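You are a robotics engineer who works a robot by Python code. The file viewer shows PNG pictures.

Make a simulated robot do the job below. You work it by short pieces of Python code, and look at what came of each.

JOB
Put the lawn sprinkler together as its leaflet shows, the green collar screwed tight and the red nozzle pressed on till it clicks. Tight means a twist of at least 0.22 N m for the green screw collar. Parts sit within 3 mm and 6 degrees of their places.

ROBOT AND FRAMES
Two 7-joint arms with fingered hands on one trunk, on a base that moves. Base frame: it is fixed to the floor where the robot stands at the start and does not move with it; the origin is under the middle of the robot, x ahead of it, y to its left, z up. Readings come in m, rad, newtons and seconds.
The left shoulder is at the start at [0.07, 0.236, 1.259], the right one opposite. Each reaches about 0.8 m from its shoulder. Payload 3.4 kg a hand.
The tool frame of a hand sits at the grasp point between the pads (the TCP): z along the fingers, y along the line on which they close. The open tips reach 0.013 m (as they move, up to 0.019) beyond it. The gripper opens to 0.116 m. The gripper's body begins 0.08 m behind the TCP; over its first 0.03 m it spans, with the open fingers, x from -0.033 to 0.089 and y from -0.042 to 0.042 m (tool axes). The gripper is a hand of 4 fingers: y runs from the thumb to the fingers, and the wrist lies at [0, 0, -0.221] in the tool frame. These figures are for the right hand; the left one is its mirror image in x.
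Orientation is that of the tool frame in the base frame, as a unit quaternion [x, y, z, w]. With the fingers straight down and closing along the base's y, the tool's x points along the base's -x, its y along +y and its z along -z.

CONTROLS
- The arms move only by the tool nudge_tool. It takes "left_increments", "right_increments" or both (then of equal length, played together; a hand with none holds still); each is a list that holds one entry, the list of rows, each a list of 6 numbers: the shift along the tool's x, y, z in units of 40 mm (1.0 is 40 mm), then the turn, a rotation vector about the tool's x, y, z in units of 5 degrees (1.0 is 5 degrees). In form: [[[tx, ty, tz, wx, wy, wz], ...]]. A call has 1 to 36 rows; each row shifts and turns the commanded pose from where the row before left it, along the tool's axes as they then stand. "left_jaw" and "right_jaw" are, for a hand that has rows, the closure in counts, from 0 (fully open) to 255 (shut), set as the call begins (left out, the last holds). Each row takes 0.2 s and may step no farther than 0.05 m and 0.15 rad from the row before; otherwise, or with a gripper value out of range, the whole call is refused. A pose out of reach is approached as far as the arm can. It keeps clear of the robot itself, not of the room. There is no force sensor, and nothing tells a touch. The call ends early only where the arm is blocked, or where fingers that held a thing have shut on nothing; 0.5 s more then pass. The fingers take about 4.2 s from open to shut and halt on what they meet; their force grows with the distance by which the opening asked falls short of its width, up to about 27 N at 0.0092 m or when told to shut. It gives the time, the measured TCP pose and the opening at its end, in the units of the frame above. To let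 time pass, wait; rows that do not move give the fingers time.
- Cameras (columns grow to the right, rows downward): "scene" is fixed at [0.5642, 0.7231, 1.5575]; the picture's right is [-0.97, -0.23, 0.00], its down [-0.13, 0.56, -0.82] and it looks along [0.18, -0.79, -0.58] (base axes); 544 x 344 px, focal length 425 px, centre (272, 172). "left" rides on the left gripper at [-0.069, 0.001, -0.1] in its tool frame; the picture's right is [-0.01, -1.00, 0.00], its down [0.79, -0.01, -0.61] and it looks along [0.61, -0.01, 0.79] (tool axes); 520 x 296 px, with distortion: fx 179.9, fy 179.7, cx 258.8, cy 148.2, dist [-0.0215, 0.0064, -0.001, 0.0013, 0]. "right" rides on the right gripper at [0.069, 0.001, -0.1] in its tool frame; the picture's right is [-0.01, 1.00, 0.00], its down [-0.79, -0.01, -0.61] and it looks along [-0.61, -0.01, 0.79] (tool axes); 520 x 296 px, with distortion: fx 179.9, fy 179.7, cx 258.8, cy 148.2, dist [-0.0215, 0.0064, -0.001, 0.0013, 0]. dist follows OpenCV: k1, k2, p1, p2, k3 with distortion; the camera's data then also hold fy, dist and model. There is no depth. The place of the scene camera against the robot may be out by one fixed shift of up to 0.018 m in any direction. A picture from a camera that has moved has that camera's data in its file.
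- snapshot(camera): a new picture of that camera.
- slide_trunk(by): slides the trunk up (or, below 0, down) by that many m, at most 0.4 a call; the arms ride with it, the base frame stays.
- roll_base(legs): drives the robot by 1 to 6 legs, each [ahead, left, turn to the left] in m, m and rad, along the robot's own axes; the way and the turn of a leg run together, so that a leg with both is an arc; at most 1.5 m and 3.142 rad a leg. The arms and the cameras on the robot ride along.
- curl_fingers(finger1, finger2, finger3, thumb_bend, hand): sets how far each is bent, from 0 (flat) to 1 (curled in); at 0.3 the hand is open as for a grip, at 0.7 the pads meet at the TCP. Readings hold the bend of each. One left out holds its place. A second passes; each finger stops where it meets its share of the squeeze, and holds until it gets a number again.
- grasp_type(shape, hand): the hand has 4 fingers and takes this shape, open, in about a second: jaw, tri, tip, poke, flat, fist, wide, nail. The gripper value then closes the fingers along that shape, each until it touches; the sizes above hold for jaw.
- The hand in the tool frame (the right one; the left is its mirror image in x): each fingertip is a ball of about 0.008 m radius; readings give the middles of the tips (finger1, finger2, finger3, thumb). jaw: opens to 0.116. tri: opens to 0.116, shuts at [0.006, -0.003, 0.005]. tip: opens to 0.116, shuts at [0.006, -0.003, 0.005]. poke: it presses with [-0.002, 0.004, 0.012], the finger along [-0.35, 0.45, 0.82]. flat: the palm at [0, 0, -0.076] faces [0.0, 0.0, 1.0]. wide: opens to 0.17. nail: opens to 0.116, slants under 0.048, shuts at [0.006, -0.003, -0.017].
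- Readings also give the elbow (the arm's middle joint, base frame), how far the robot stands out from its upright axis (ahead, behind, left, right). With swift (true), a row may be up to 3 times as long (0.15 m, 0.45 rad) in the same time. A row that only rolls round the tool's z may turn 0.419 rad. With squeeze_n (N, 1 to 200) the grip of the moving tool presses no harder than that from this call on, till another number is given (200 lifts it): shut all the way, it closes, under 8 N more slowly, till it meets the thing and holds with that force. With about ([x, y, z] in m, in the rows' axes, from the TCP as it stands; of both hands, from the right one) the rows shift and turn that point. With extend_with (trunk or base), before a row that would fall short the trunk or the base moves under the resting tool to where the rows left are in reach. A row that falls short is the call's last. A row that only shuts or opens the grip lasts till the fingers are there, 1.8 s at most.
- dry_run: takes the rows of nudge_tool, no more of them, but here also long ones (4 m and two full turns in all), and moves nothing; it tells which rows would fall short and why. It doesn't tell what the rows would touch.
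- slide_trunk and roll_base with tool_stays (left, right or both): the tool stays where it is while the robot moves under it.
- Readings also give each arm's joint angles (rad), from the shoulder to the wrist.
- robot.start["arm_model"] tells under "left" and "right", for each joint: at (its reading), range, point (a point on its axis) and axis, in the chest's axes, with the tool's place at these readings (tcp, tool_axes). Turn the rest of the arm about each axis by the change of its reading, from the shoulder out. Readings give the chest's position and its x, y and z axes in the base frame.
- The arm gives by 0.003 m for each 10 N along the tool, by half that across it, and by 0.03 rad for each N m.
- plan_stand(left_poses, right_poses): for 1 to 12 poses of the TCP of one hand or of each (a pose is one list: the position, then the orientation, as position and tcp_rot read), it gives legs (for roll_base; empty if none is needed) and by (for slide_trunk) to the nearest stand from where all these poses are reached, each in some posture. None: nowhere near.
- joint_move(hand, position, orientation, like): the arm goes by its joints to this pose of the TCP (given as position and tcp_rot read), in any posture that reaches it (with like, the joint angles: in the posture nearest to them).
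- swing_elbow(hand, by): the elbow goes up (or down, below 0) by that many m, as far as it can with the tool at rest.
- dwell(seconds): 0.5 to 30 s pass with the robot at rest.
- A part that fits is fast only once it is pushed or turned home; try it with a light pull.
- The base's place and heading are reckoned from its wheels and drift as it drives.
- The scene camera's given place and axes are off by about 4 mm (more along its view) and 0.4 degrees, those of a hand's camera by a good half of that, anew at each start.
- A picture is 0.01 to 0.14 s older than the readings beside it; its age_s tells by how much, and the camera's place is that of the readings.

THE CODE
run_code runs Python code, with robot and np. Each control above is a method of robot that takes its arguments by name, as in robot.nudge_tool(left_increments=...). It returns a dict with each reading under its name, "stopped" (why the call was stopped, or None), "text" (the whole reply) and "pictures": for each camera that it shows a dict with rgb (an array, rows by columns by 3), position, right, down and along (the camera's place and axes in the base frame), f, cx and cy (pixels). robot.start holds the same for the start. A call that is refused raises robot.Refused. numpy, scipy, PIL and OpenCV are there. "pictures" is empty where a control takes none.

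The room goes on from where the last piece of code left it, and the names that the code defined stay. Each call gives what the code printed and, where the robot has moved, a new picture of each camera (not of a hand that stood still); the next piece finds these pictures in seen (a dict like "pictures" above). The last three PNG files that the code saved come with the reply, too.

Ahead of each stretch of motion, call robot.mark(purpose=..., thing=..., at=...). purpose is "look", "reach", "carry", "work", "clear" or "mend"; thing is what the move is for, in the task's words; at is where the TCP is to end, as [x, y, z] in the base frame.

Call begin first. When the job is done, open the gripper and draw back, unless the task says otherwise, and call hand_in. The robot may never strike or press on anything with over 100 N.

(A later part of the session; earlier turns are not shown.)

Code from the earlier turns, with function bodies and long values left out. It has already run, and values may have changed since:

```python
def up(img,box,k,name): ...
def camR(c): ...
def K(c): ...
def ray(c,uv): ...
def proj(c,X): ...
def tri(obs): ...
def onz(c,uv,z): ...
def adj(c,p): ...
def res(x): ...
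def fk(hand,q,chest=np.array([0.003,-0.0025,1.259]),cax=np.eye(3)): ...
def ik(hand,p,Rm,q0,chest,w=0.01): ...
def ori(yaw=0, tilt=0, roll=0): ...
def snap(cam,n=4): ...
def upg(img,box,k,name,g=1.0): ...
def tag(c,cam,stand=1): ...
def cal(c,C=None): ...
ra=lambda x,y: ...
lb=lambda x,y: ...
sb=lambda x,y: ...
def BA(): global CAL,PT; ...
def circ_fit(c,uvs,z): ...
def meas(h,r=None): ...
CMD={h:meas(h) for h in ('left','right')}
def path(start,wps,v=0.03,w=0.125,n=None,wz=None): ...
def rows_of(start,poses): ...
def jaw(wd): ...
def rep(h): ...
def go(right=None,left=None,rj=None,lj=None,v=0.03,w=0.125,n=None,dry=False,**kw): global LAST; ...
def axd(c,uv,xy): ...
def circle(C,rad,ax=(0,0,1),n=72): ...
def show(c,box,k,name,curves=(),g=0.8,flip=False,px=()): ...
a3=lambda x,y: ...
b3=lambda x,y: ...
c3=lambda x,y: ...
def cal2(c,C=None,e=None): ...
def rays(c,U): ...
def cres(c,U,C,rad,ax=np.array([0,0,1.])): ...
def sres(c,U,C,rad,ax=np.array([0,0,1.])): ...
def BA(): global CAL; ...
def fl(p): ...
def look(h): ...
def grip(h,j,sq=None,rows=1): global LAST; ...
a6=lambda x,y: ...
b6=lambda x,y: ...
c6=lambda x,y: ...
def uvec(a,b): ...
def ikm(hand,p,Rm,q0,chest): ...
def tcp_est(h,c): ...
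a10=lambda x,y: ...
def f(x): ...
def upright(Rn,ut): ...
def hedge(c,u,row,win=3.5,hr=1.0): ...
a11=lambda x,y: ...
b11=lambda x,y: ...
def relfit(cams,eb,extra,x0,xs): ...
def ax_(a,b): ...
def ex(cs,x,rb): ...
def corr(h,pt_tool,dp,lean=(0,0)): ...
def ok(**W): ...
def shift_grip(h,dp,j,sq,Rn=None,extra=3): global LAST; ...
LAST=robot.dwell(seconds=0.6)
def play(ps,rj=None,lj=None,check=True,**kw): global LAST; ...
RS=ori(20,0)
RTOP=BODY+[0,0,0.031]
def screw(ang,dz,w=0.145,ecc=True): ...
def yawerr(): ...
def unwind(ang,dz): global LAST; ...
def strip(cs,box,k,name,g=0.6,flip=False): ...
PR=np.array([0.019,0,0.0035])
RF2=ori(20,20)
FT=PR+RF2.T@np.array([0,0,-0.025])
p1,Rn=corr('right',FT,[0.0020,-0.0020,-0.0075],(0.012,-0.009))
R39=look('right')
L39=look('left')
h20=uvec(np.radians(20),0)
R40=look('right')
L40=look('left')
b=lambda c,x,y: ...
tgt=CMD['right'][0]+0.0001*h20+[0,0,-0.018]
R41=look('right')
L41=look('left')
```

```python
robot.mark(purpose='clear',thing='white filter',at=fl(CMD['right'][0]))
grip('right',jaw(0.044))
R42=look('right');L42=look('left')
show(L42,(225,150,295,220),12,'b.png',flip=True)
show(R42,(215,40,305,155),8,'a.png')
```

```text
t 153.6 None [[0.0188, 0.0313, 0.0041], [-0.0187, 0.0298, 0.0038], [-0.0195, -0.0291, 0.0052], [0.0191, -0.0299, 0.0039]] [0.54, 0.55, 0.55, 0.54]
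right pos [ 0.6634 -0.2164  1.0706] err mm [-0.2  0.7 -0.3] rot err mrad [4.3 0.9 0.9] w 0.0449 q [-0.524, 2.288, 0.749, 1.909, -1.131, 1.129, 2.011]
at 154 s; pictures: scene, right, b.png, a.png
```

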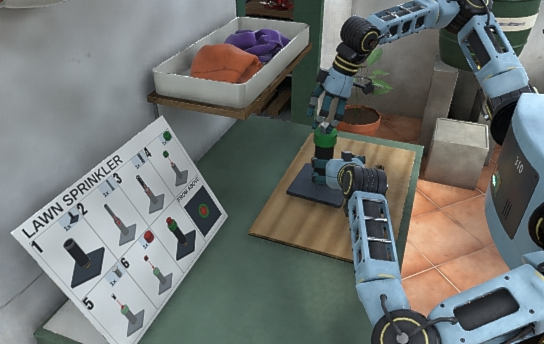

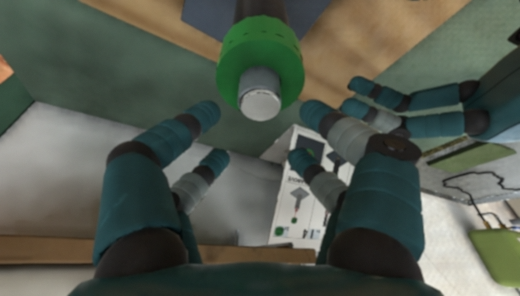

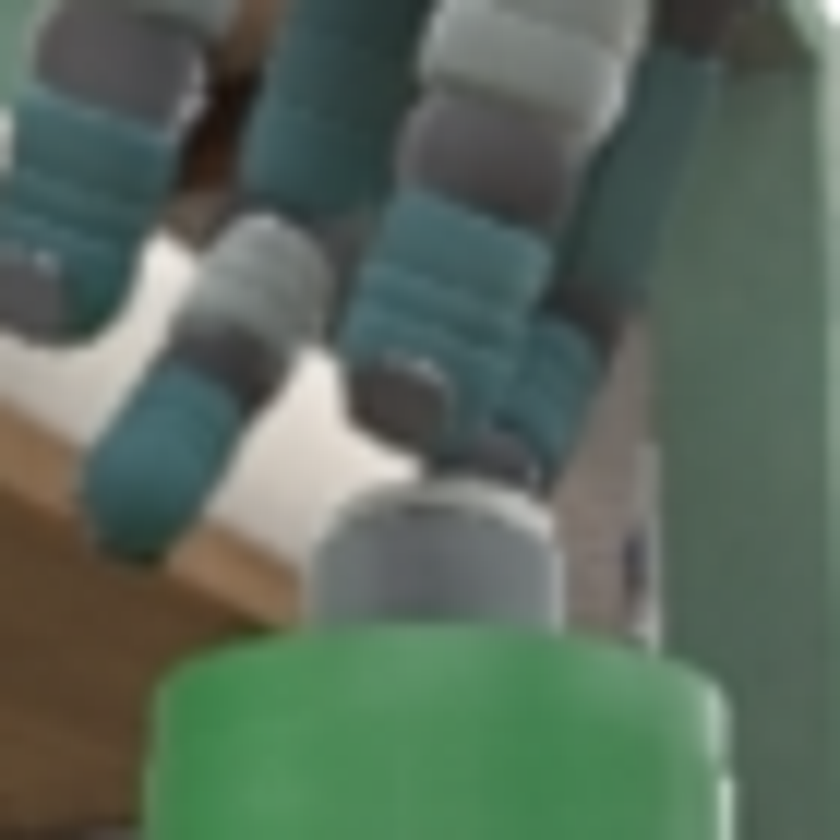

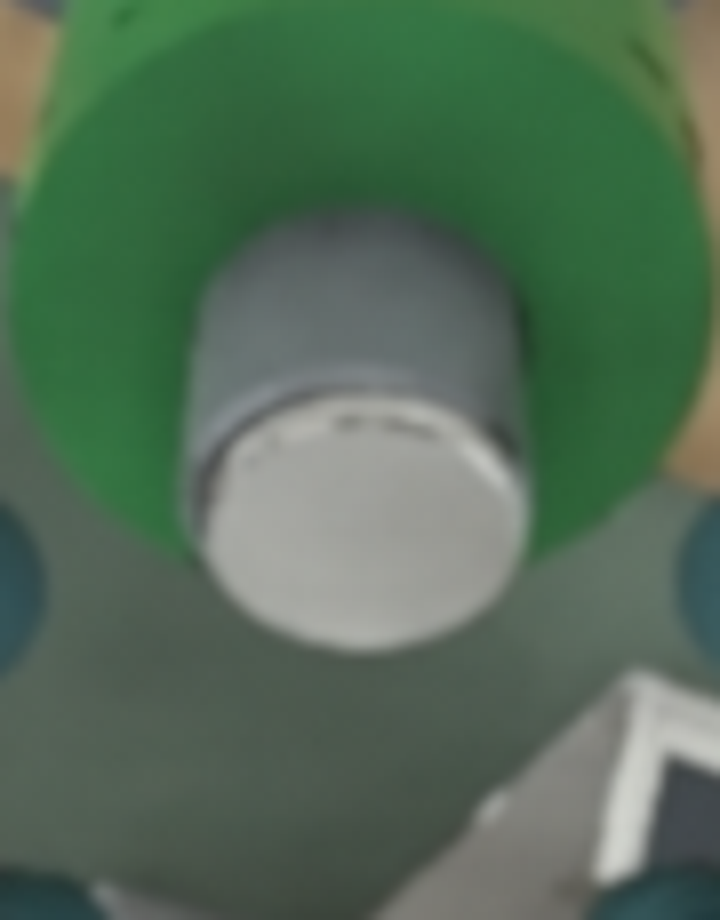

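```python
NOZ=PT['noz'].copy(); p0,Rn=CMD['right']; RN=ori(35,0)
tgt=np.array([NOZ[0]+0.001,NOZ[1]-0.0012,0.8815])
wp=[(p0+[-0.012,-0.005,0.022],ori(21,18)),((0.555,-0.255,1.07),ori(30,6)),((tgt[0]+0.002,tgt[1]-0.006,0.96),RN),(tgt,RN)]
robot.mark(purpose='reach',thing='red nozzle',at=fl(tgt))
play({'right':path(CMD['right'],wp,v=0.023)})
R43=look('right');L43=look('left')
c=cal(R43); p,Rm=tcp_est('right',R43); print(p); tips=[p+Rm@np.array(t) for t in LAST['right_fingertips']]
show(cal(L43),(50,0,190,90),8,'b.png',[circle(NOZ,.0185)],flip=True)
show(c,(190,60,330,200),7,'a.png',[circle(NOZ,.0185)]+[circle(t,.007,t-c['position']) for t in tips])
```

```text
rows 17 t 157.6 stopped None
right pos [ 0.5091 -0.234   0.8807] err mm [-0.8  1.9 -0.8] rot err mrad [-2.5  1.3 -3.4] w 0.0444 q [-0.71, 2.147, 0.504, 2.346, -1.449, 1.075, 2.047]
[ 0.5087 -0.2345  0.8811]
at 158 s; pictures: scene, right, b.png, a.png
```

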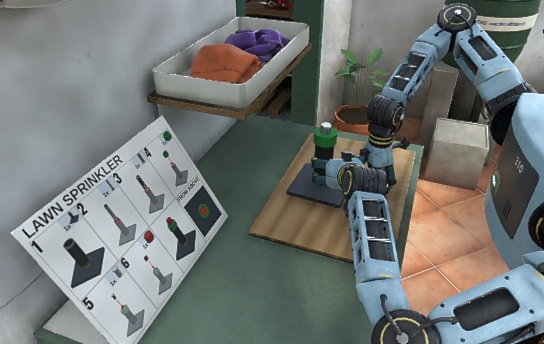

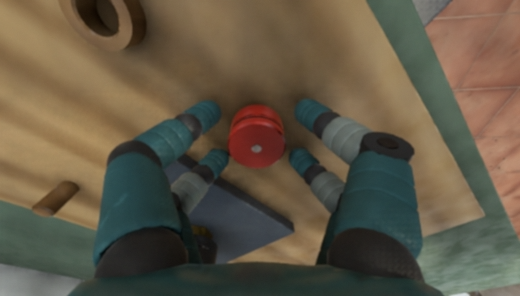

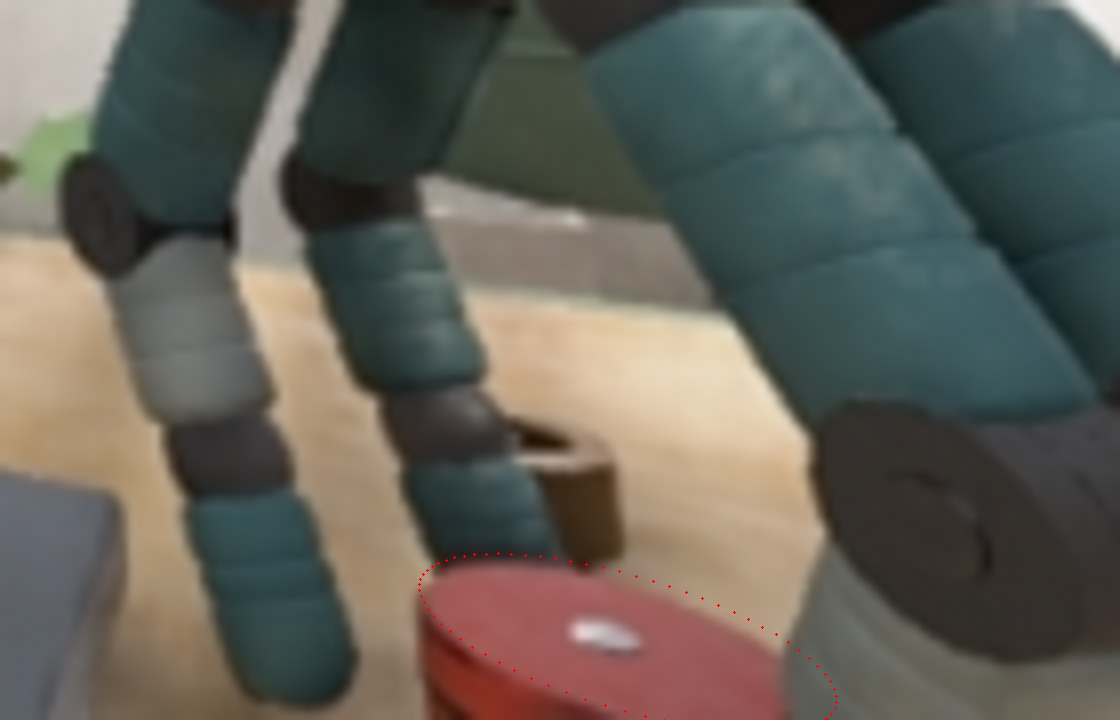

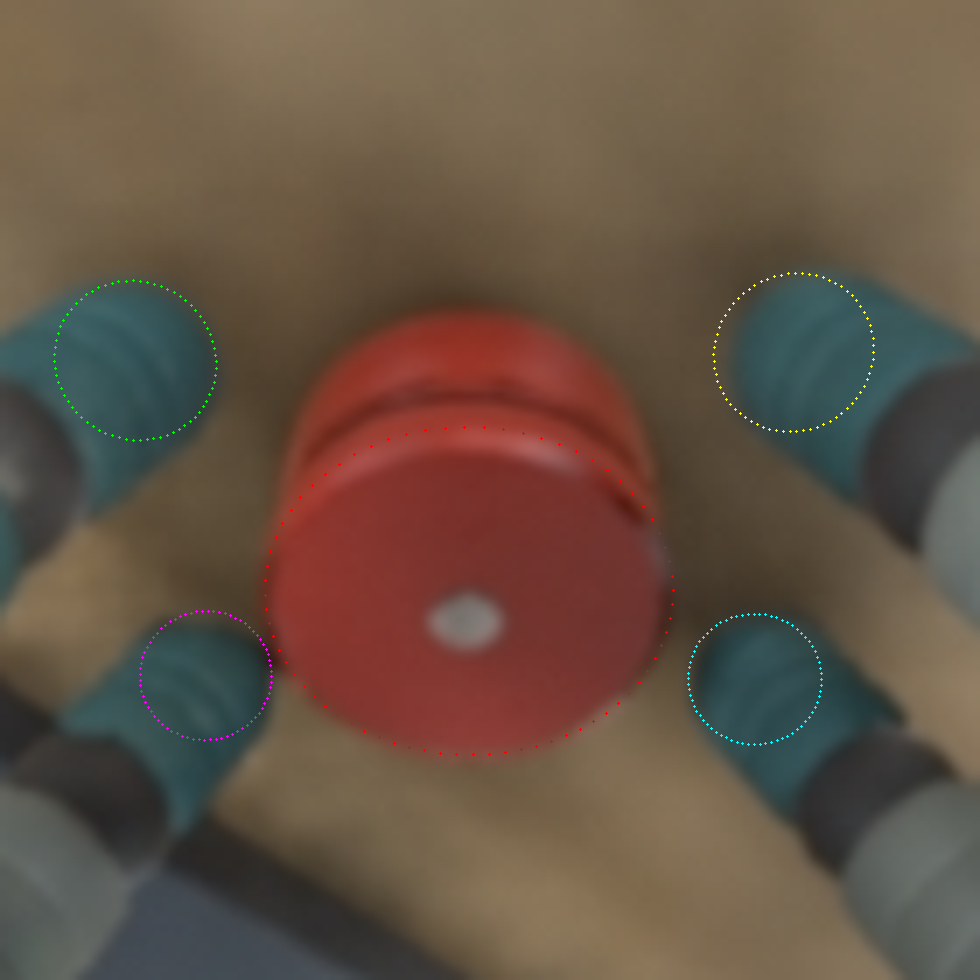

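```python
shift_grip('right',-0.0013*RN[:,1]-0.0012*RN[:,0],255,20,extra=7)
R44=look('right')
assert 0.012<LAST['right_width']<0.026
g=CMD['right'][0].copy(); tgt=np.array([0.6458,-0.2226,1.0825])
wp=[(g+[0.002,-0.006,0.075],RN),((0.555,-0.255,1.075),ori(28,0)),(tgt+[-0.02,-0.006,0.014],ori(21,0)),(tgt,RS)]
robot.mark(purpose='carry',thing='red nozzle onto the riser',at=fl(tgt))
play({'right':path(CMD['right'],wp,v=0.022)}); print(LAST['right_fingertips'])
R45=look('right');L45=look('left')
show(cal(L45),(225,150,295,220),14,'b.png',[[RTOP+[0,0,z] for z in np.arange(-.02,.05,.002)]],flip=True)
strip([R44,R45],(215,60,305,180),8,'a.png',g=0.8)
```

```text
t 159.5 None [[0.0187, 0.0102, 0.0031], [-0.019, 0.0129, 0.003], [-0.0195, -0.0148, 0.0041], [0.0201, -0.011, 0.0024]] [0.68, 0.67, 0.66, 0.65]
right pos [ 0.5105 -0.2351  0.8816] err mm [-1.2  1.2  0.1] rot err mrad [-2.5  1.3 -3.4] w 0.0159 q [-0.712, 2.15, 0.506, 2.34, -1.445, 1.073, 2.04]
rows 16 t 163.2 stopped None
right pos [ 0.6445 -0.2207  1.0828] err mm [-1.3  1.9  0.3] rot err mrad [-1.3 -4.3  2.6] w 0.0156 q [-0.714, 2.436, 0.923, 1.609, -0.963, 1.539, 1.906]
[[0.0187, 0.0102, 0.0031], [-0.019, 0.0113, 0.0033], [-0.019, -0.0139, 0.0037], [0.0197, -0.0116, 0.0028]]
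at 163 s; pictures: scene, right, b.png, a.png
```

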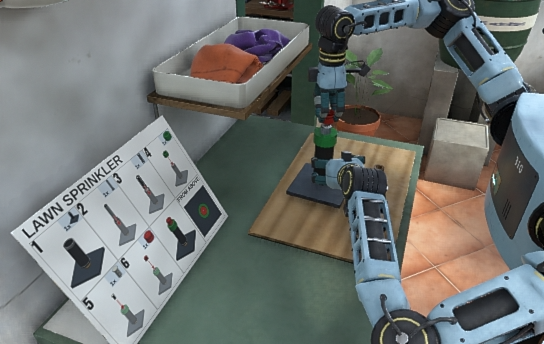

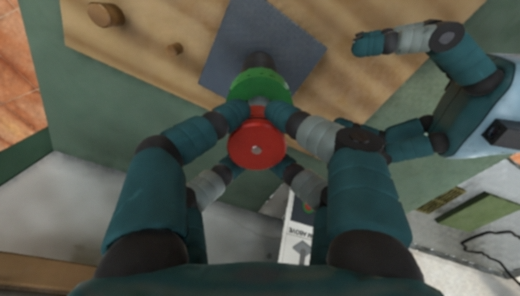

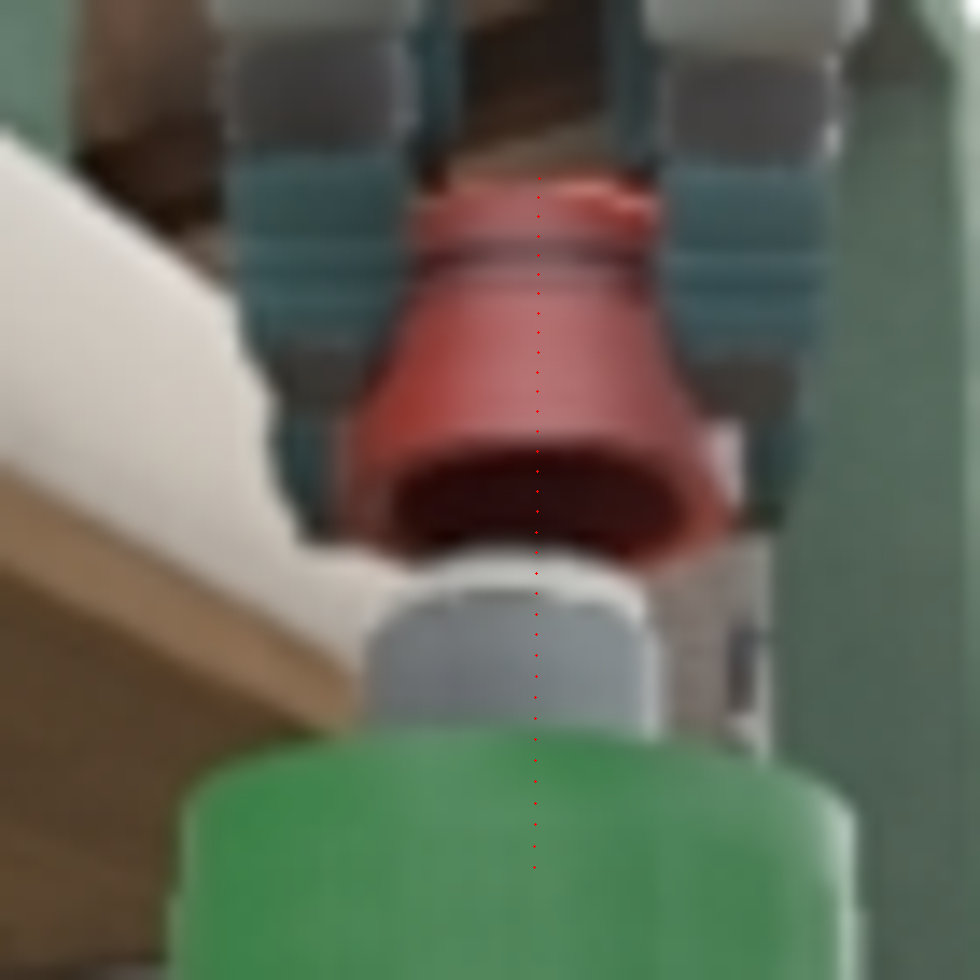

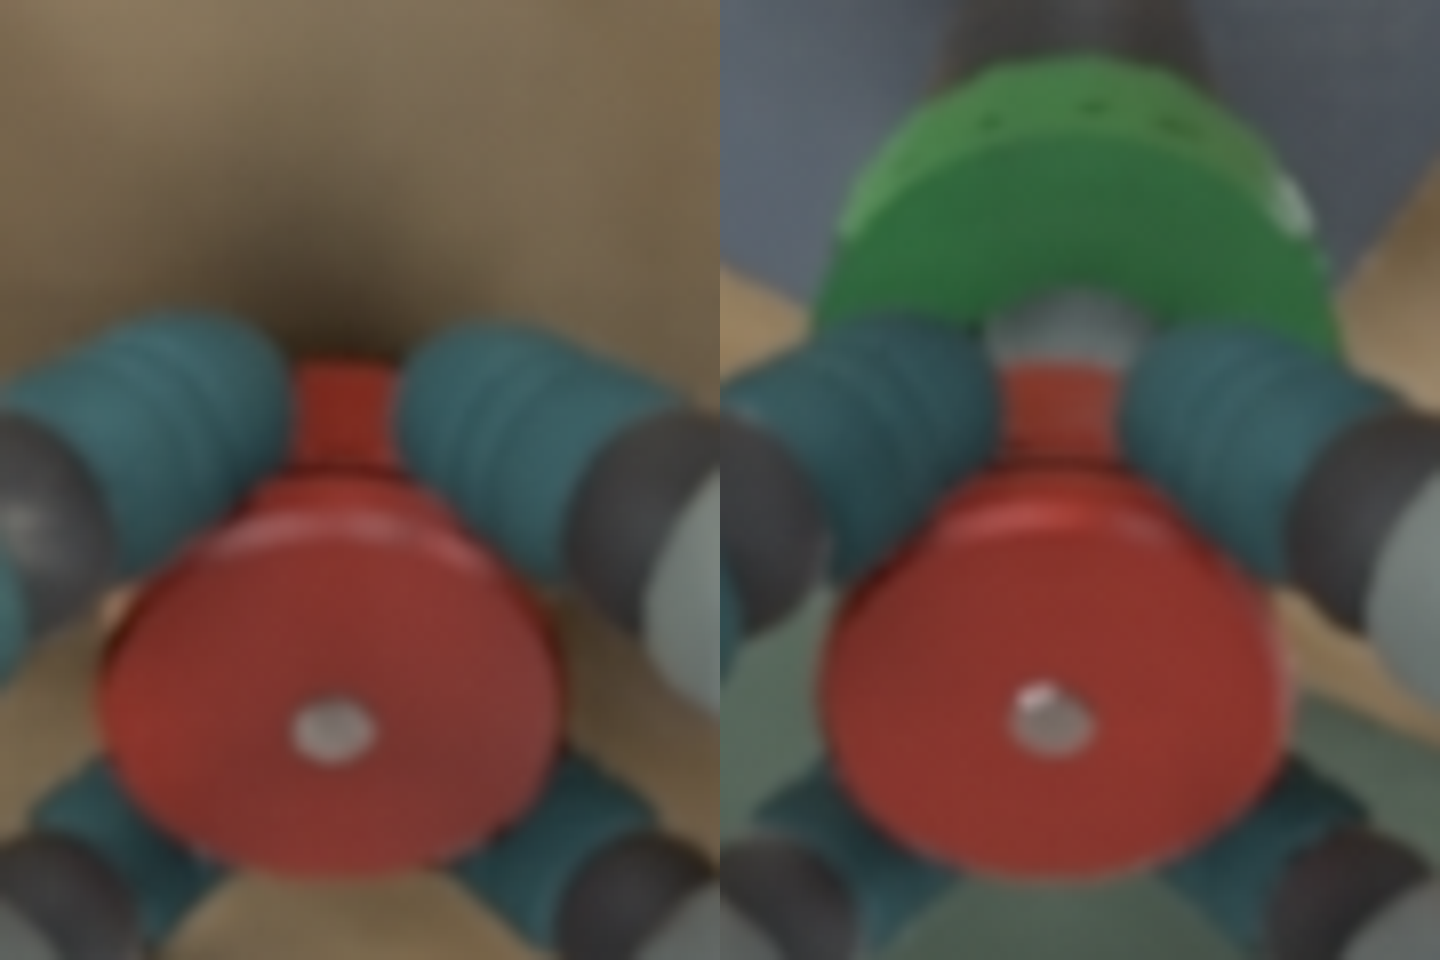

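```python
go(right=[(CMD['right'][0]+0.0021*h20+0.0015*RS[:,1]+[0,0,-0.0075],RS)],n=3)
R46=look('right');L46=look('left')
show(cal(L46),(225,150,295,220),14,'b.png',flip=True)
show(R46,(215,60,305,180),9,'a.png',g=0.8)
b=lambda c,x,y:hedge(c,295-x/14,220-y/14,1.8)[0]
print([(y,round((b(L46,x0,y)+b(L46,x1,y))/2,2)) for x0,x1,y in [(315,717,560),(315,717,585),(367,664,700),(367,664,720),(178,857,860)]])
for row,u0,u1 in [(146,227.5,286),(150,227.5,286),(96,227,290),(99,226,291),(66,241,276)]:
    a_,b_=hedge(R46,u0,row)[0],hedge(R46,u1,row)[0]; print(row,round(a_,2),round(b_,2),round((a_+b_)/2,2))
```

```text
rows 3 t 164.3 stopped None
right pos [ 0.6457 -0.22    1.0748] err mm [-1.6  0.5 -0.2] rot err mrad [-2.9 -6.6  2.6] w 0.0156 q [-0.724, 2.44, 0.916, 1.618, -0.969, 1.52, 1.911]
[(560, 258.5), (585, 258.45), (700, 258.4), (720, 258.41), (860, 258.03)]
146 227.09 284.88 255.99
150 227.62 285.96 256.79
96 224.78 291.64 258.21
99 223.39 291.42 257.41
66 240.59 275.21 257.9
at 164 s; pictures: scene, right, b.png, a.png
```

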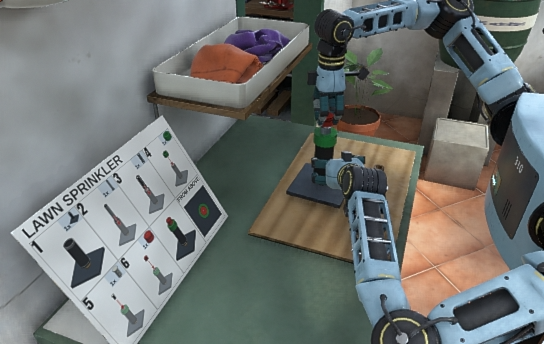

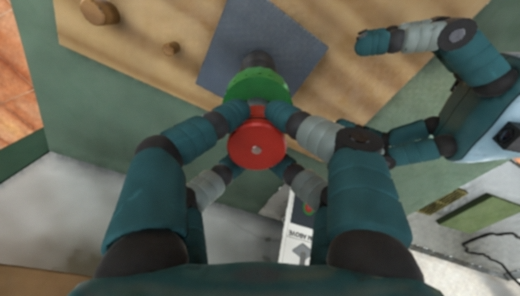

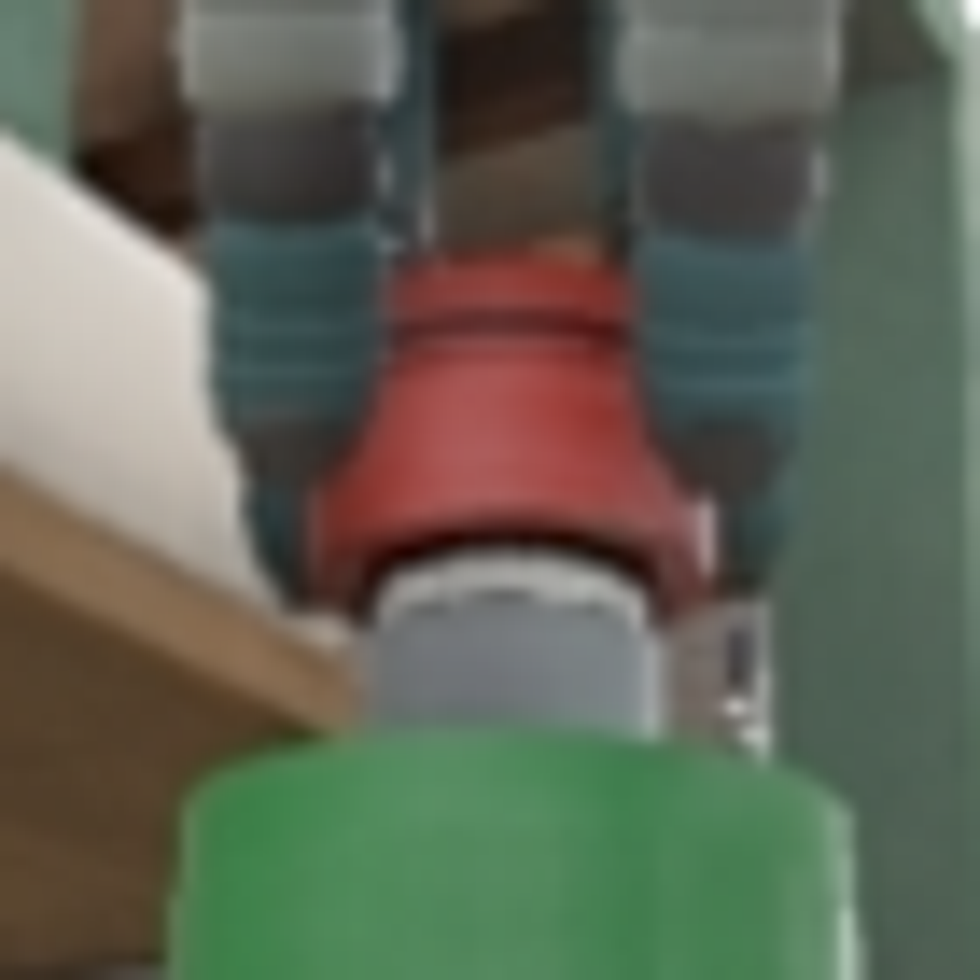

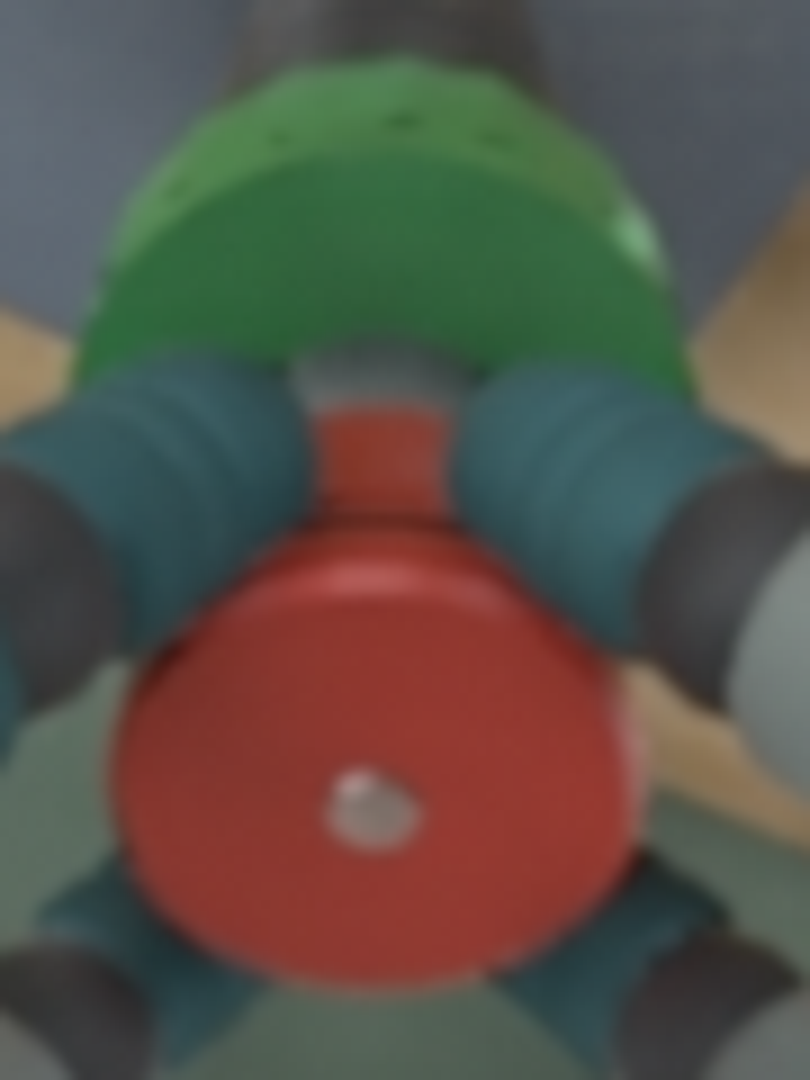

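```python
NZ0=CMD['right'][0].copy(); tgt=NZ0+[0,0,-0.016]
robot.mark(purpose='work',thing='red nozzle, pressing on',at=fl(NZ0+[0,0,-0.018]))
go(right=[(tgt,RS)],v=0.003); print(LAST['right_fingertips'])
R47=look('right');L47=look('left')
strip([L46,L47],(230,140,290,215),12,'b.png',g=0.8,flip=True)
strip([R46,R47],(215,60,305,180),7,'a.png',g=0.8)
```

```text
rows 8 t 166.2 stopped None
right pos [ 0.6452 -0.2193  1.0623] err mm [-2.1  1.2  3.3] rot err mrad [-0.6 -8.2  0.6] w 0.0165 q [-0.735, 2.435, 0.899, 1.639, -0.983, 1.485, 1.918]
[[0.0196, 0.011, 0.0032], [-0.019, 0.0113, 0.0033], [-0.0193, -0.0136, 0.0028], [0.0196, -0.0116, 0.0018]]
at 166 s; pictures: scene, right, b.png, a.png
```

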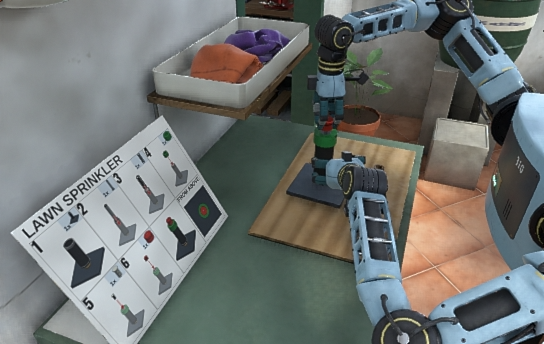

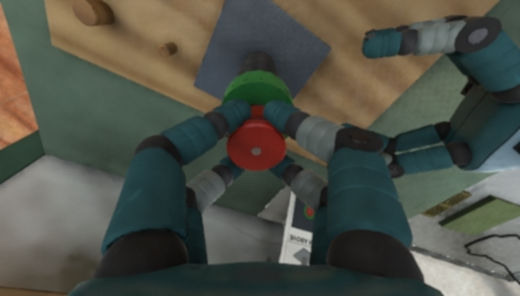

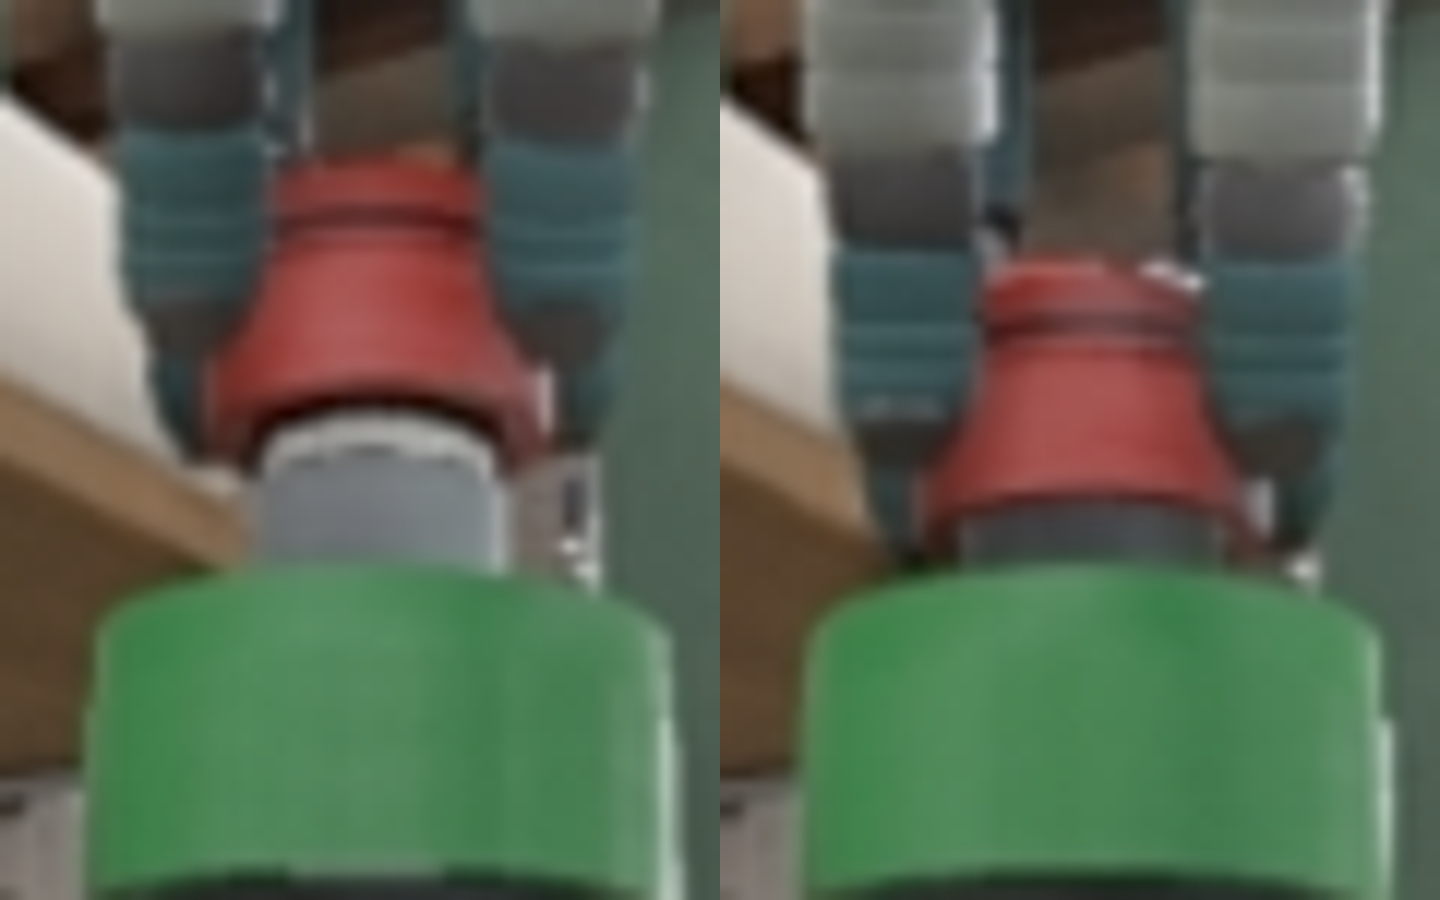

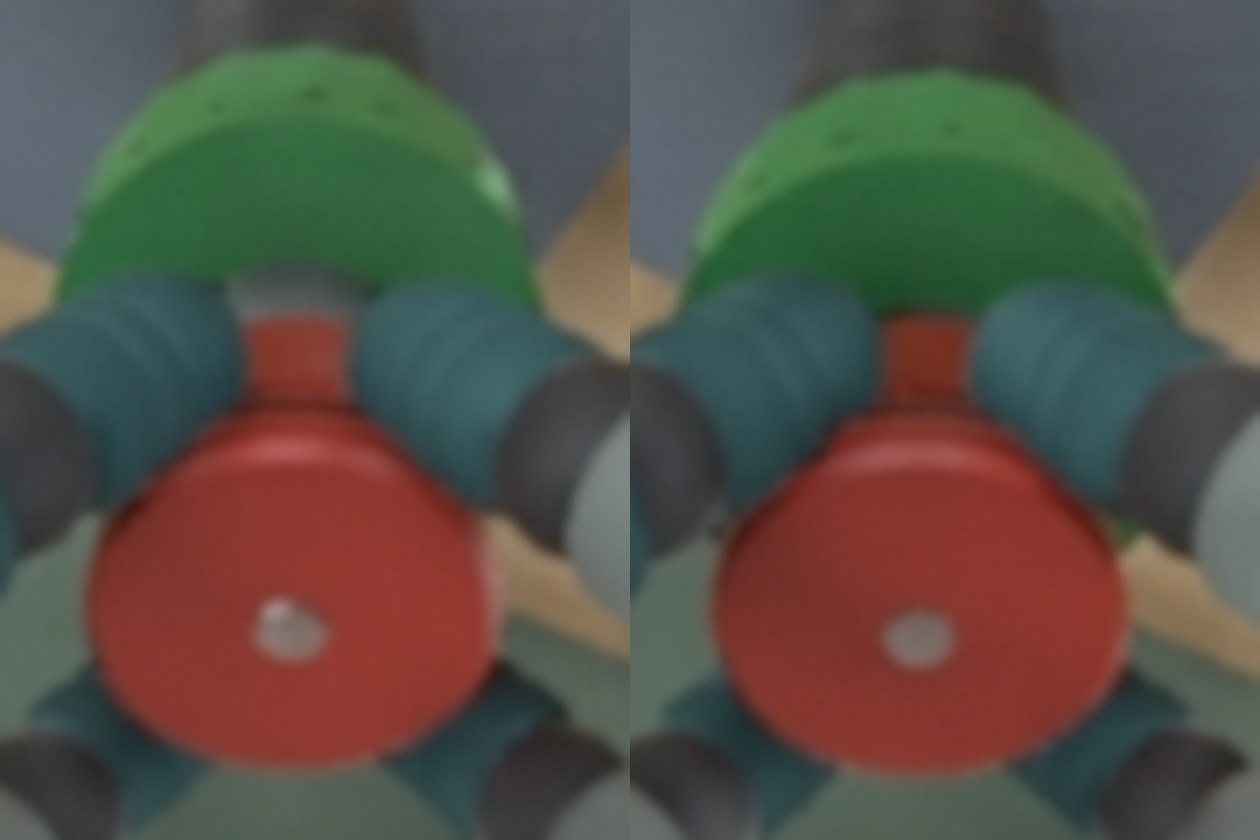

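```python
def vedge(c,u,v,win=2.5):
    t=dict(rgb=c['rgb'].transpose(1,0,2)); return np.mean([hedge(t,v,u+du,win)[0] for du in (-2,0,2)])
def gap(c):
    col=c['rgb'][165:195,257:261].mean(1); red=(col[:,0]>1.35*col[:,1])&(col[:,0]>60)
    v=165+np.argmax(red); return round(vedge(c,258.7,v),2),round(vedge(c,258.7,142.9),2)
tgt=NZ0+[0,0,-0.023]
go(right=[(tgt,RS)],n=4); print(LAST['right_fingertips'])
R48=look('right');L48=look('left')
print([gap(c) for c in (L46,L47,L48)])
strip([L47,L48],(230,140,290,215),12,'b.png',g=0.8,flip=True)
strip([R47,R48],(215,60,305,180),7,'a.png',g=0.8)
```

```text
rows 4 t 167.2 stopped None
right pos [ 0.6455 -0.2191  1.0574] err mm [-1.8  1.4  5.4] rot err mrad [ -0.2 -10.2   0.6] w 0.0166 q [-0.74, 2.433, 0.894, 1.646, -0.986, 1.473, 1.92]
[[0.0196, 0.011, 0.0032], [-0.0187, 0.0113, 0.0028], [-0.0193, -0.0136, 0.0028], [0.0196, -0.0116, 0.0018]]
[(np.float64(180.27), np.float64(141.97)), (np.float64(174.33), np.float64(142.54)), (np.float64(167.79), np.float64(142.02))]
at 167 s; pictures: scene, right, b.png, a.png
```

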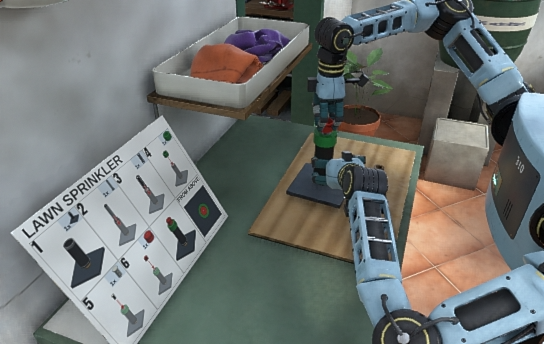

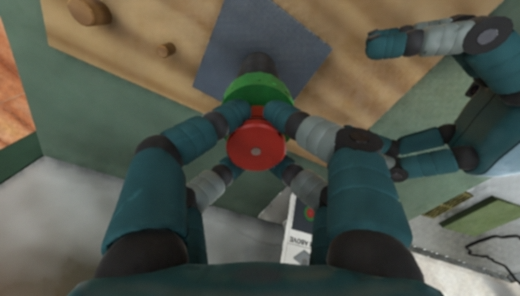

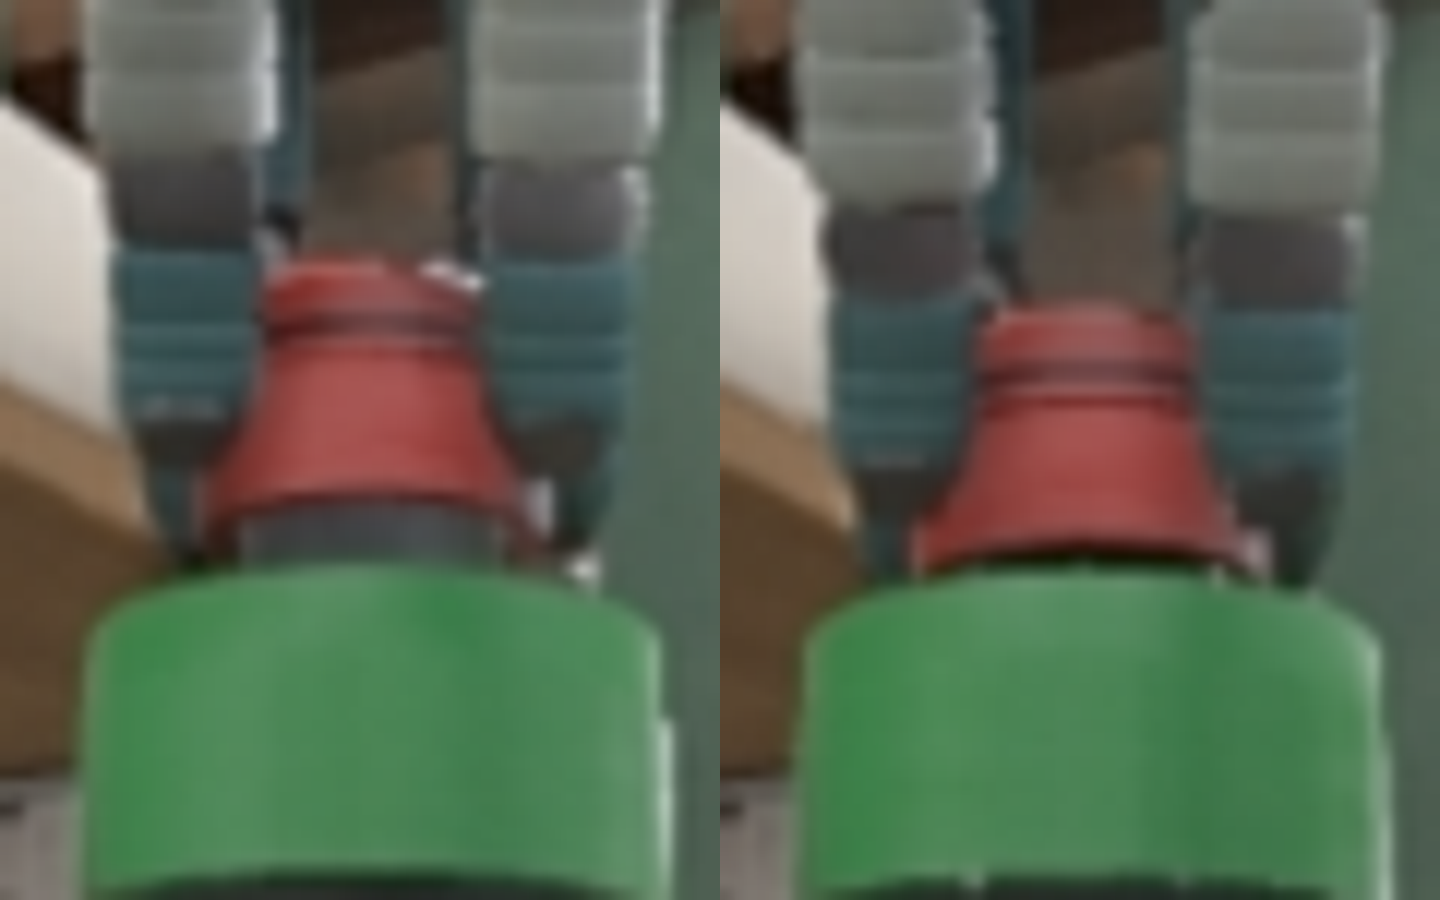

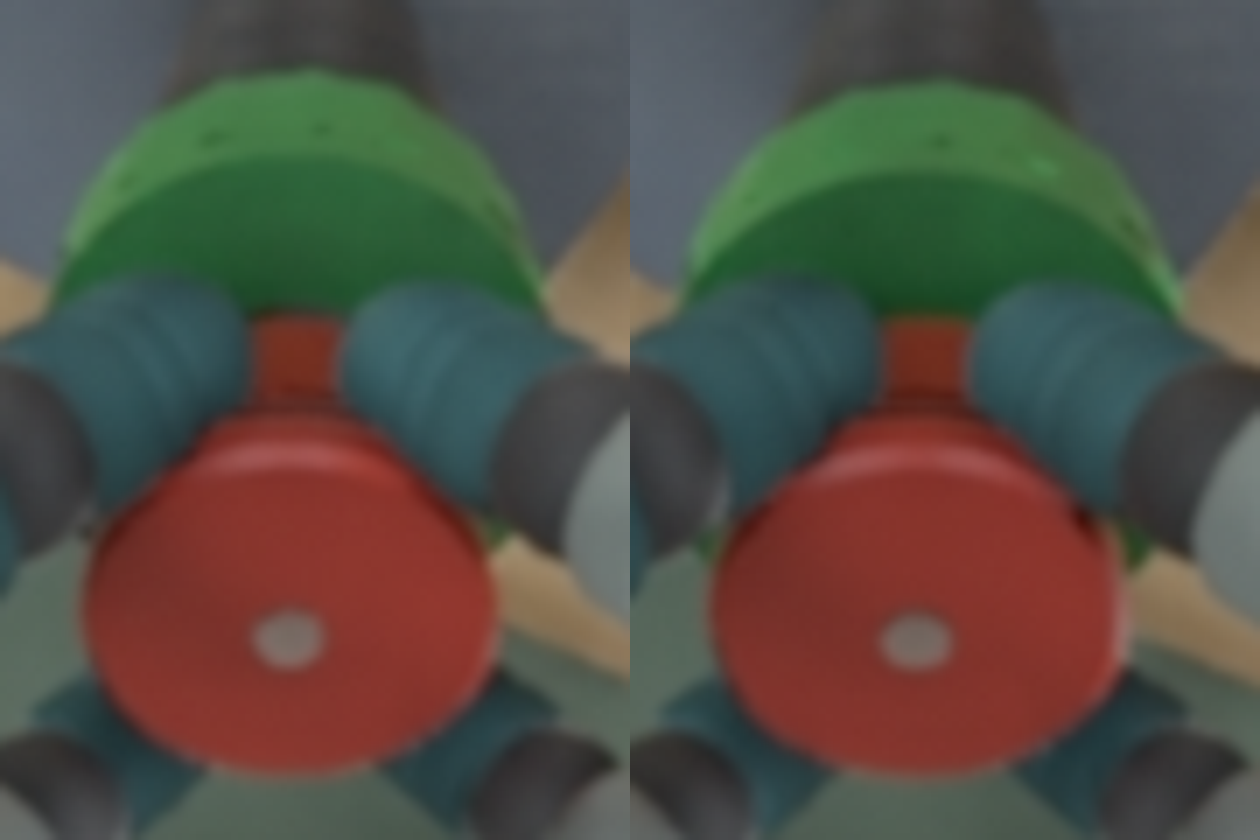

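```python
go(right=[(NZ0+[0,0,-0.028],RS)],n=3); print(LAST['right_fingertips'])
R49=look('right');L49=look('left')
strip([L48,L49],(230,140,290,215),12,'b.png',g=0.8,flip=True)
strip([R48,R49],(215,60,305,180),7,'a.png',g=0.8)
```

```text
rows 3 t 168.1 stopped None
right pos [ 0.6446 -0.2197  1.0584] err mm [-2.7  0.8 11.4] rot err mrad [ -0.2 -10.2  -1.3] w 0.0168 q [-0.745, 2.436, 0.89, 1.641, -0.986, 1.47, 1.916]
[[0.0196, 0.011, 0.0032], [-0.0191, 0.0111, 0.0021], [-0.0193, -0.0136, 0.0028], [0.0196, -0.0116, 0.0018]]
at 168 s; pictures: scene, b.png, a.png
```

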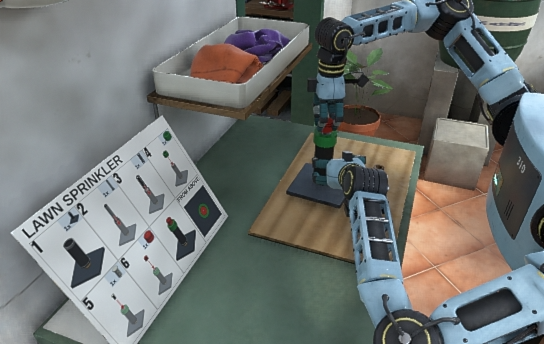

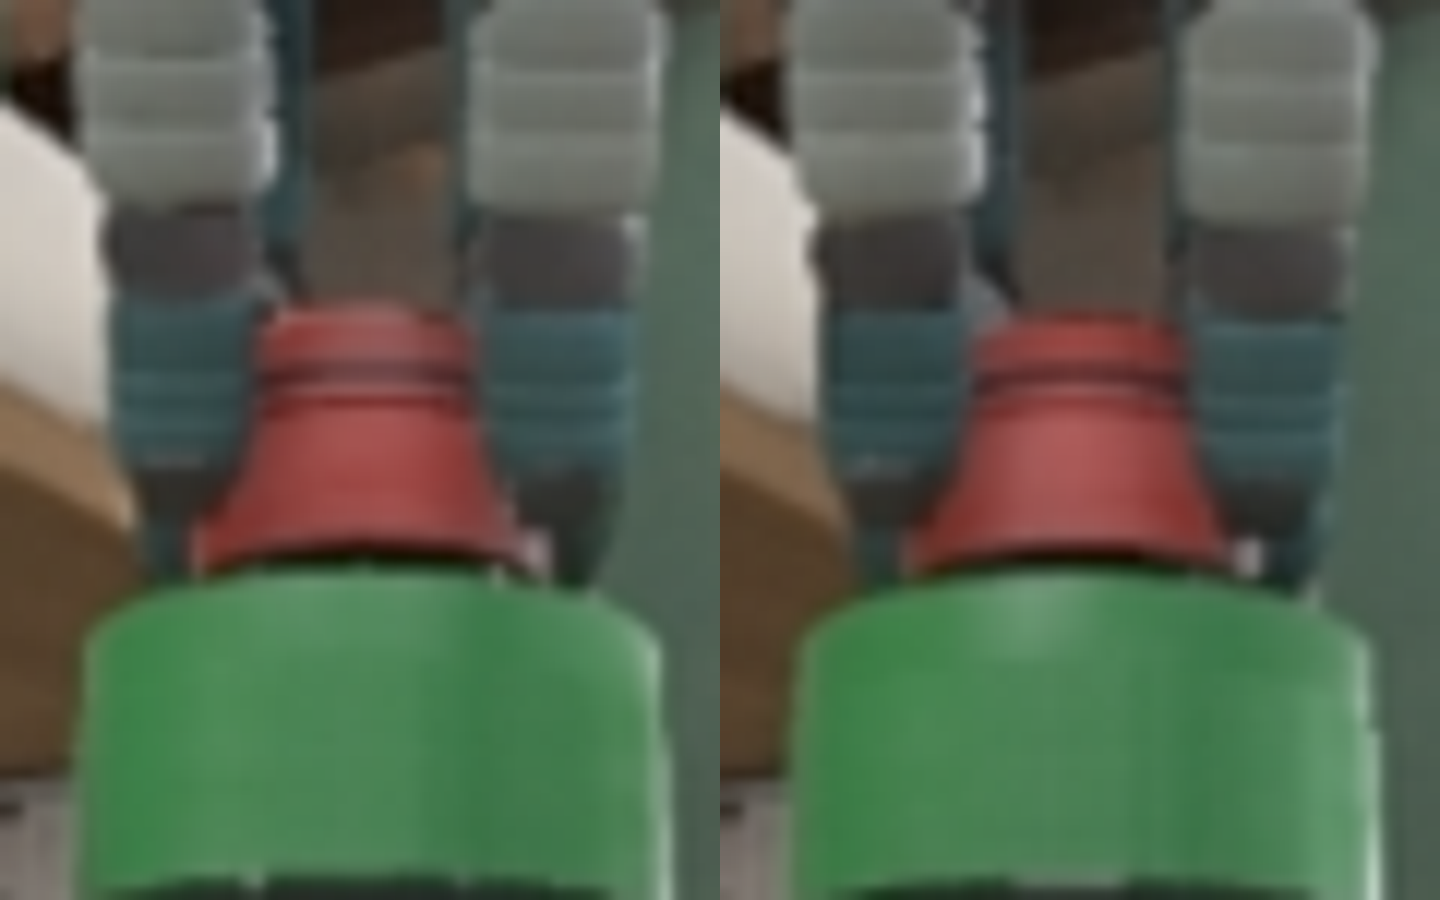

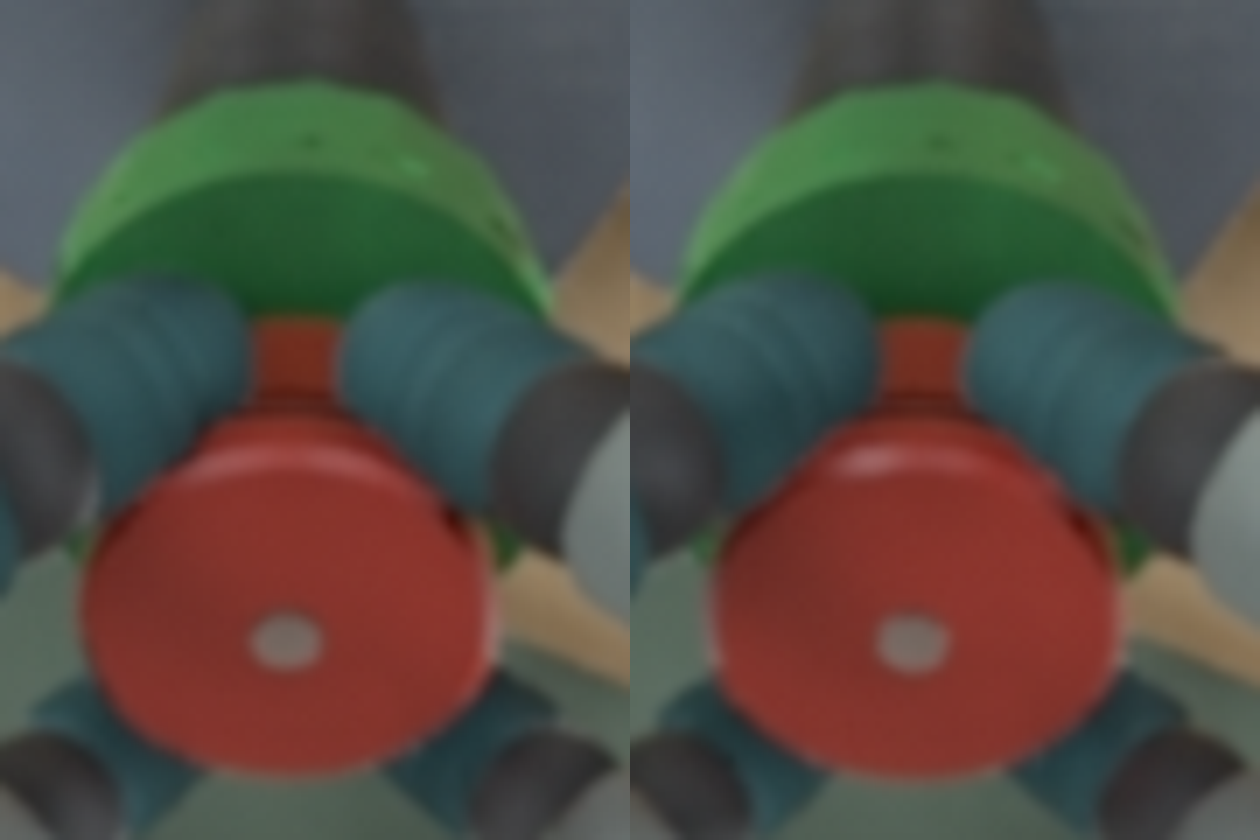

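```python
tgt=NZ0+[0,0,-0.0135]
robot.mark(purpose='work',thing='red nozzle, light pull to check the click',at=fl(tgt))
go(right=[(tgt,RS)],n=5); print(LAST['right_fingertips'])
R50=look('right');L50=look('left')
strip([L49,L50],(230,140,290,215),12,'b.png',g=0.8,flip=True)
strip([R49,R50],(215,60,305,180),7,'a.png',g=0.8)
strip([L46,L50],(170,0,370,70),4,'c.png',g=0.8,flip=True)
```

```text
rows 5 t 169.4 stopped None
right pos [ 0.6466 -0.2206  1.0575] err mm [-0.7 -0.1 -4. ] rot err mrad [ 0.3 -2.   0.6] w 0.0168 q [-0.735, 2.438, 0.888, 1.641, -0.976, 1.48, 1.916]
[[0.0196, 0.011, 0.0032], [-0.0197, 0.0114, 0.004], [-0.0193, -0.0136, 0.0028], [0.0196, -0.0116, 0.0018]]
at 169 s; pictures: scene, b.png, a.png, c.png
```

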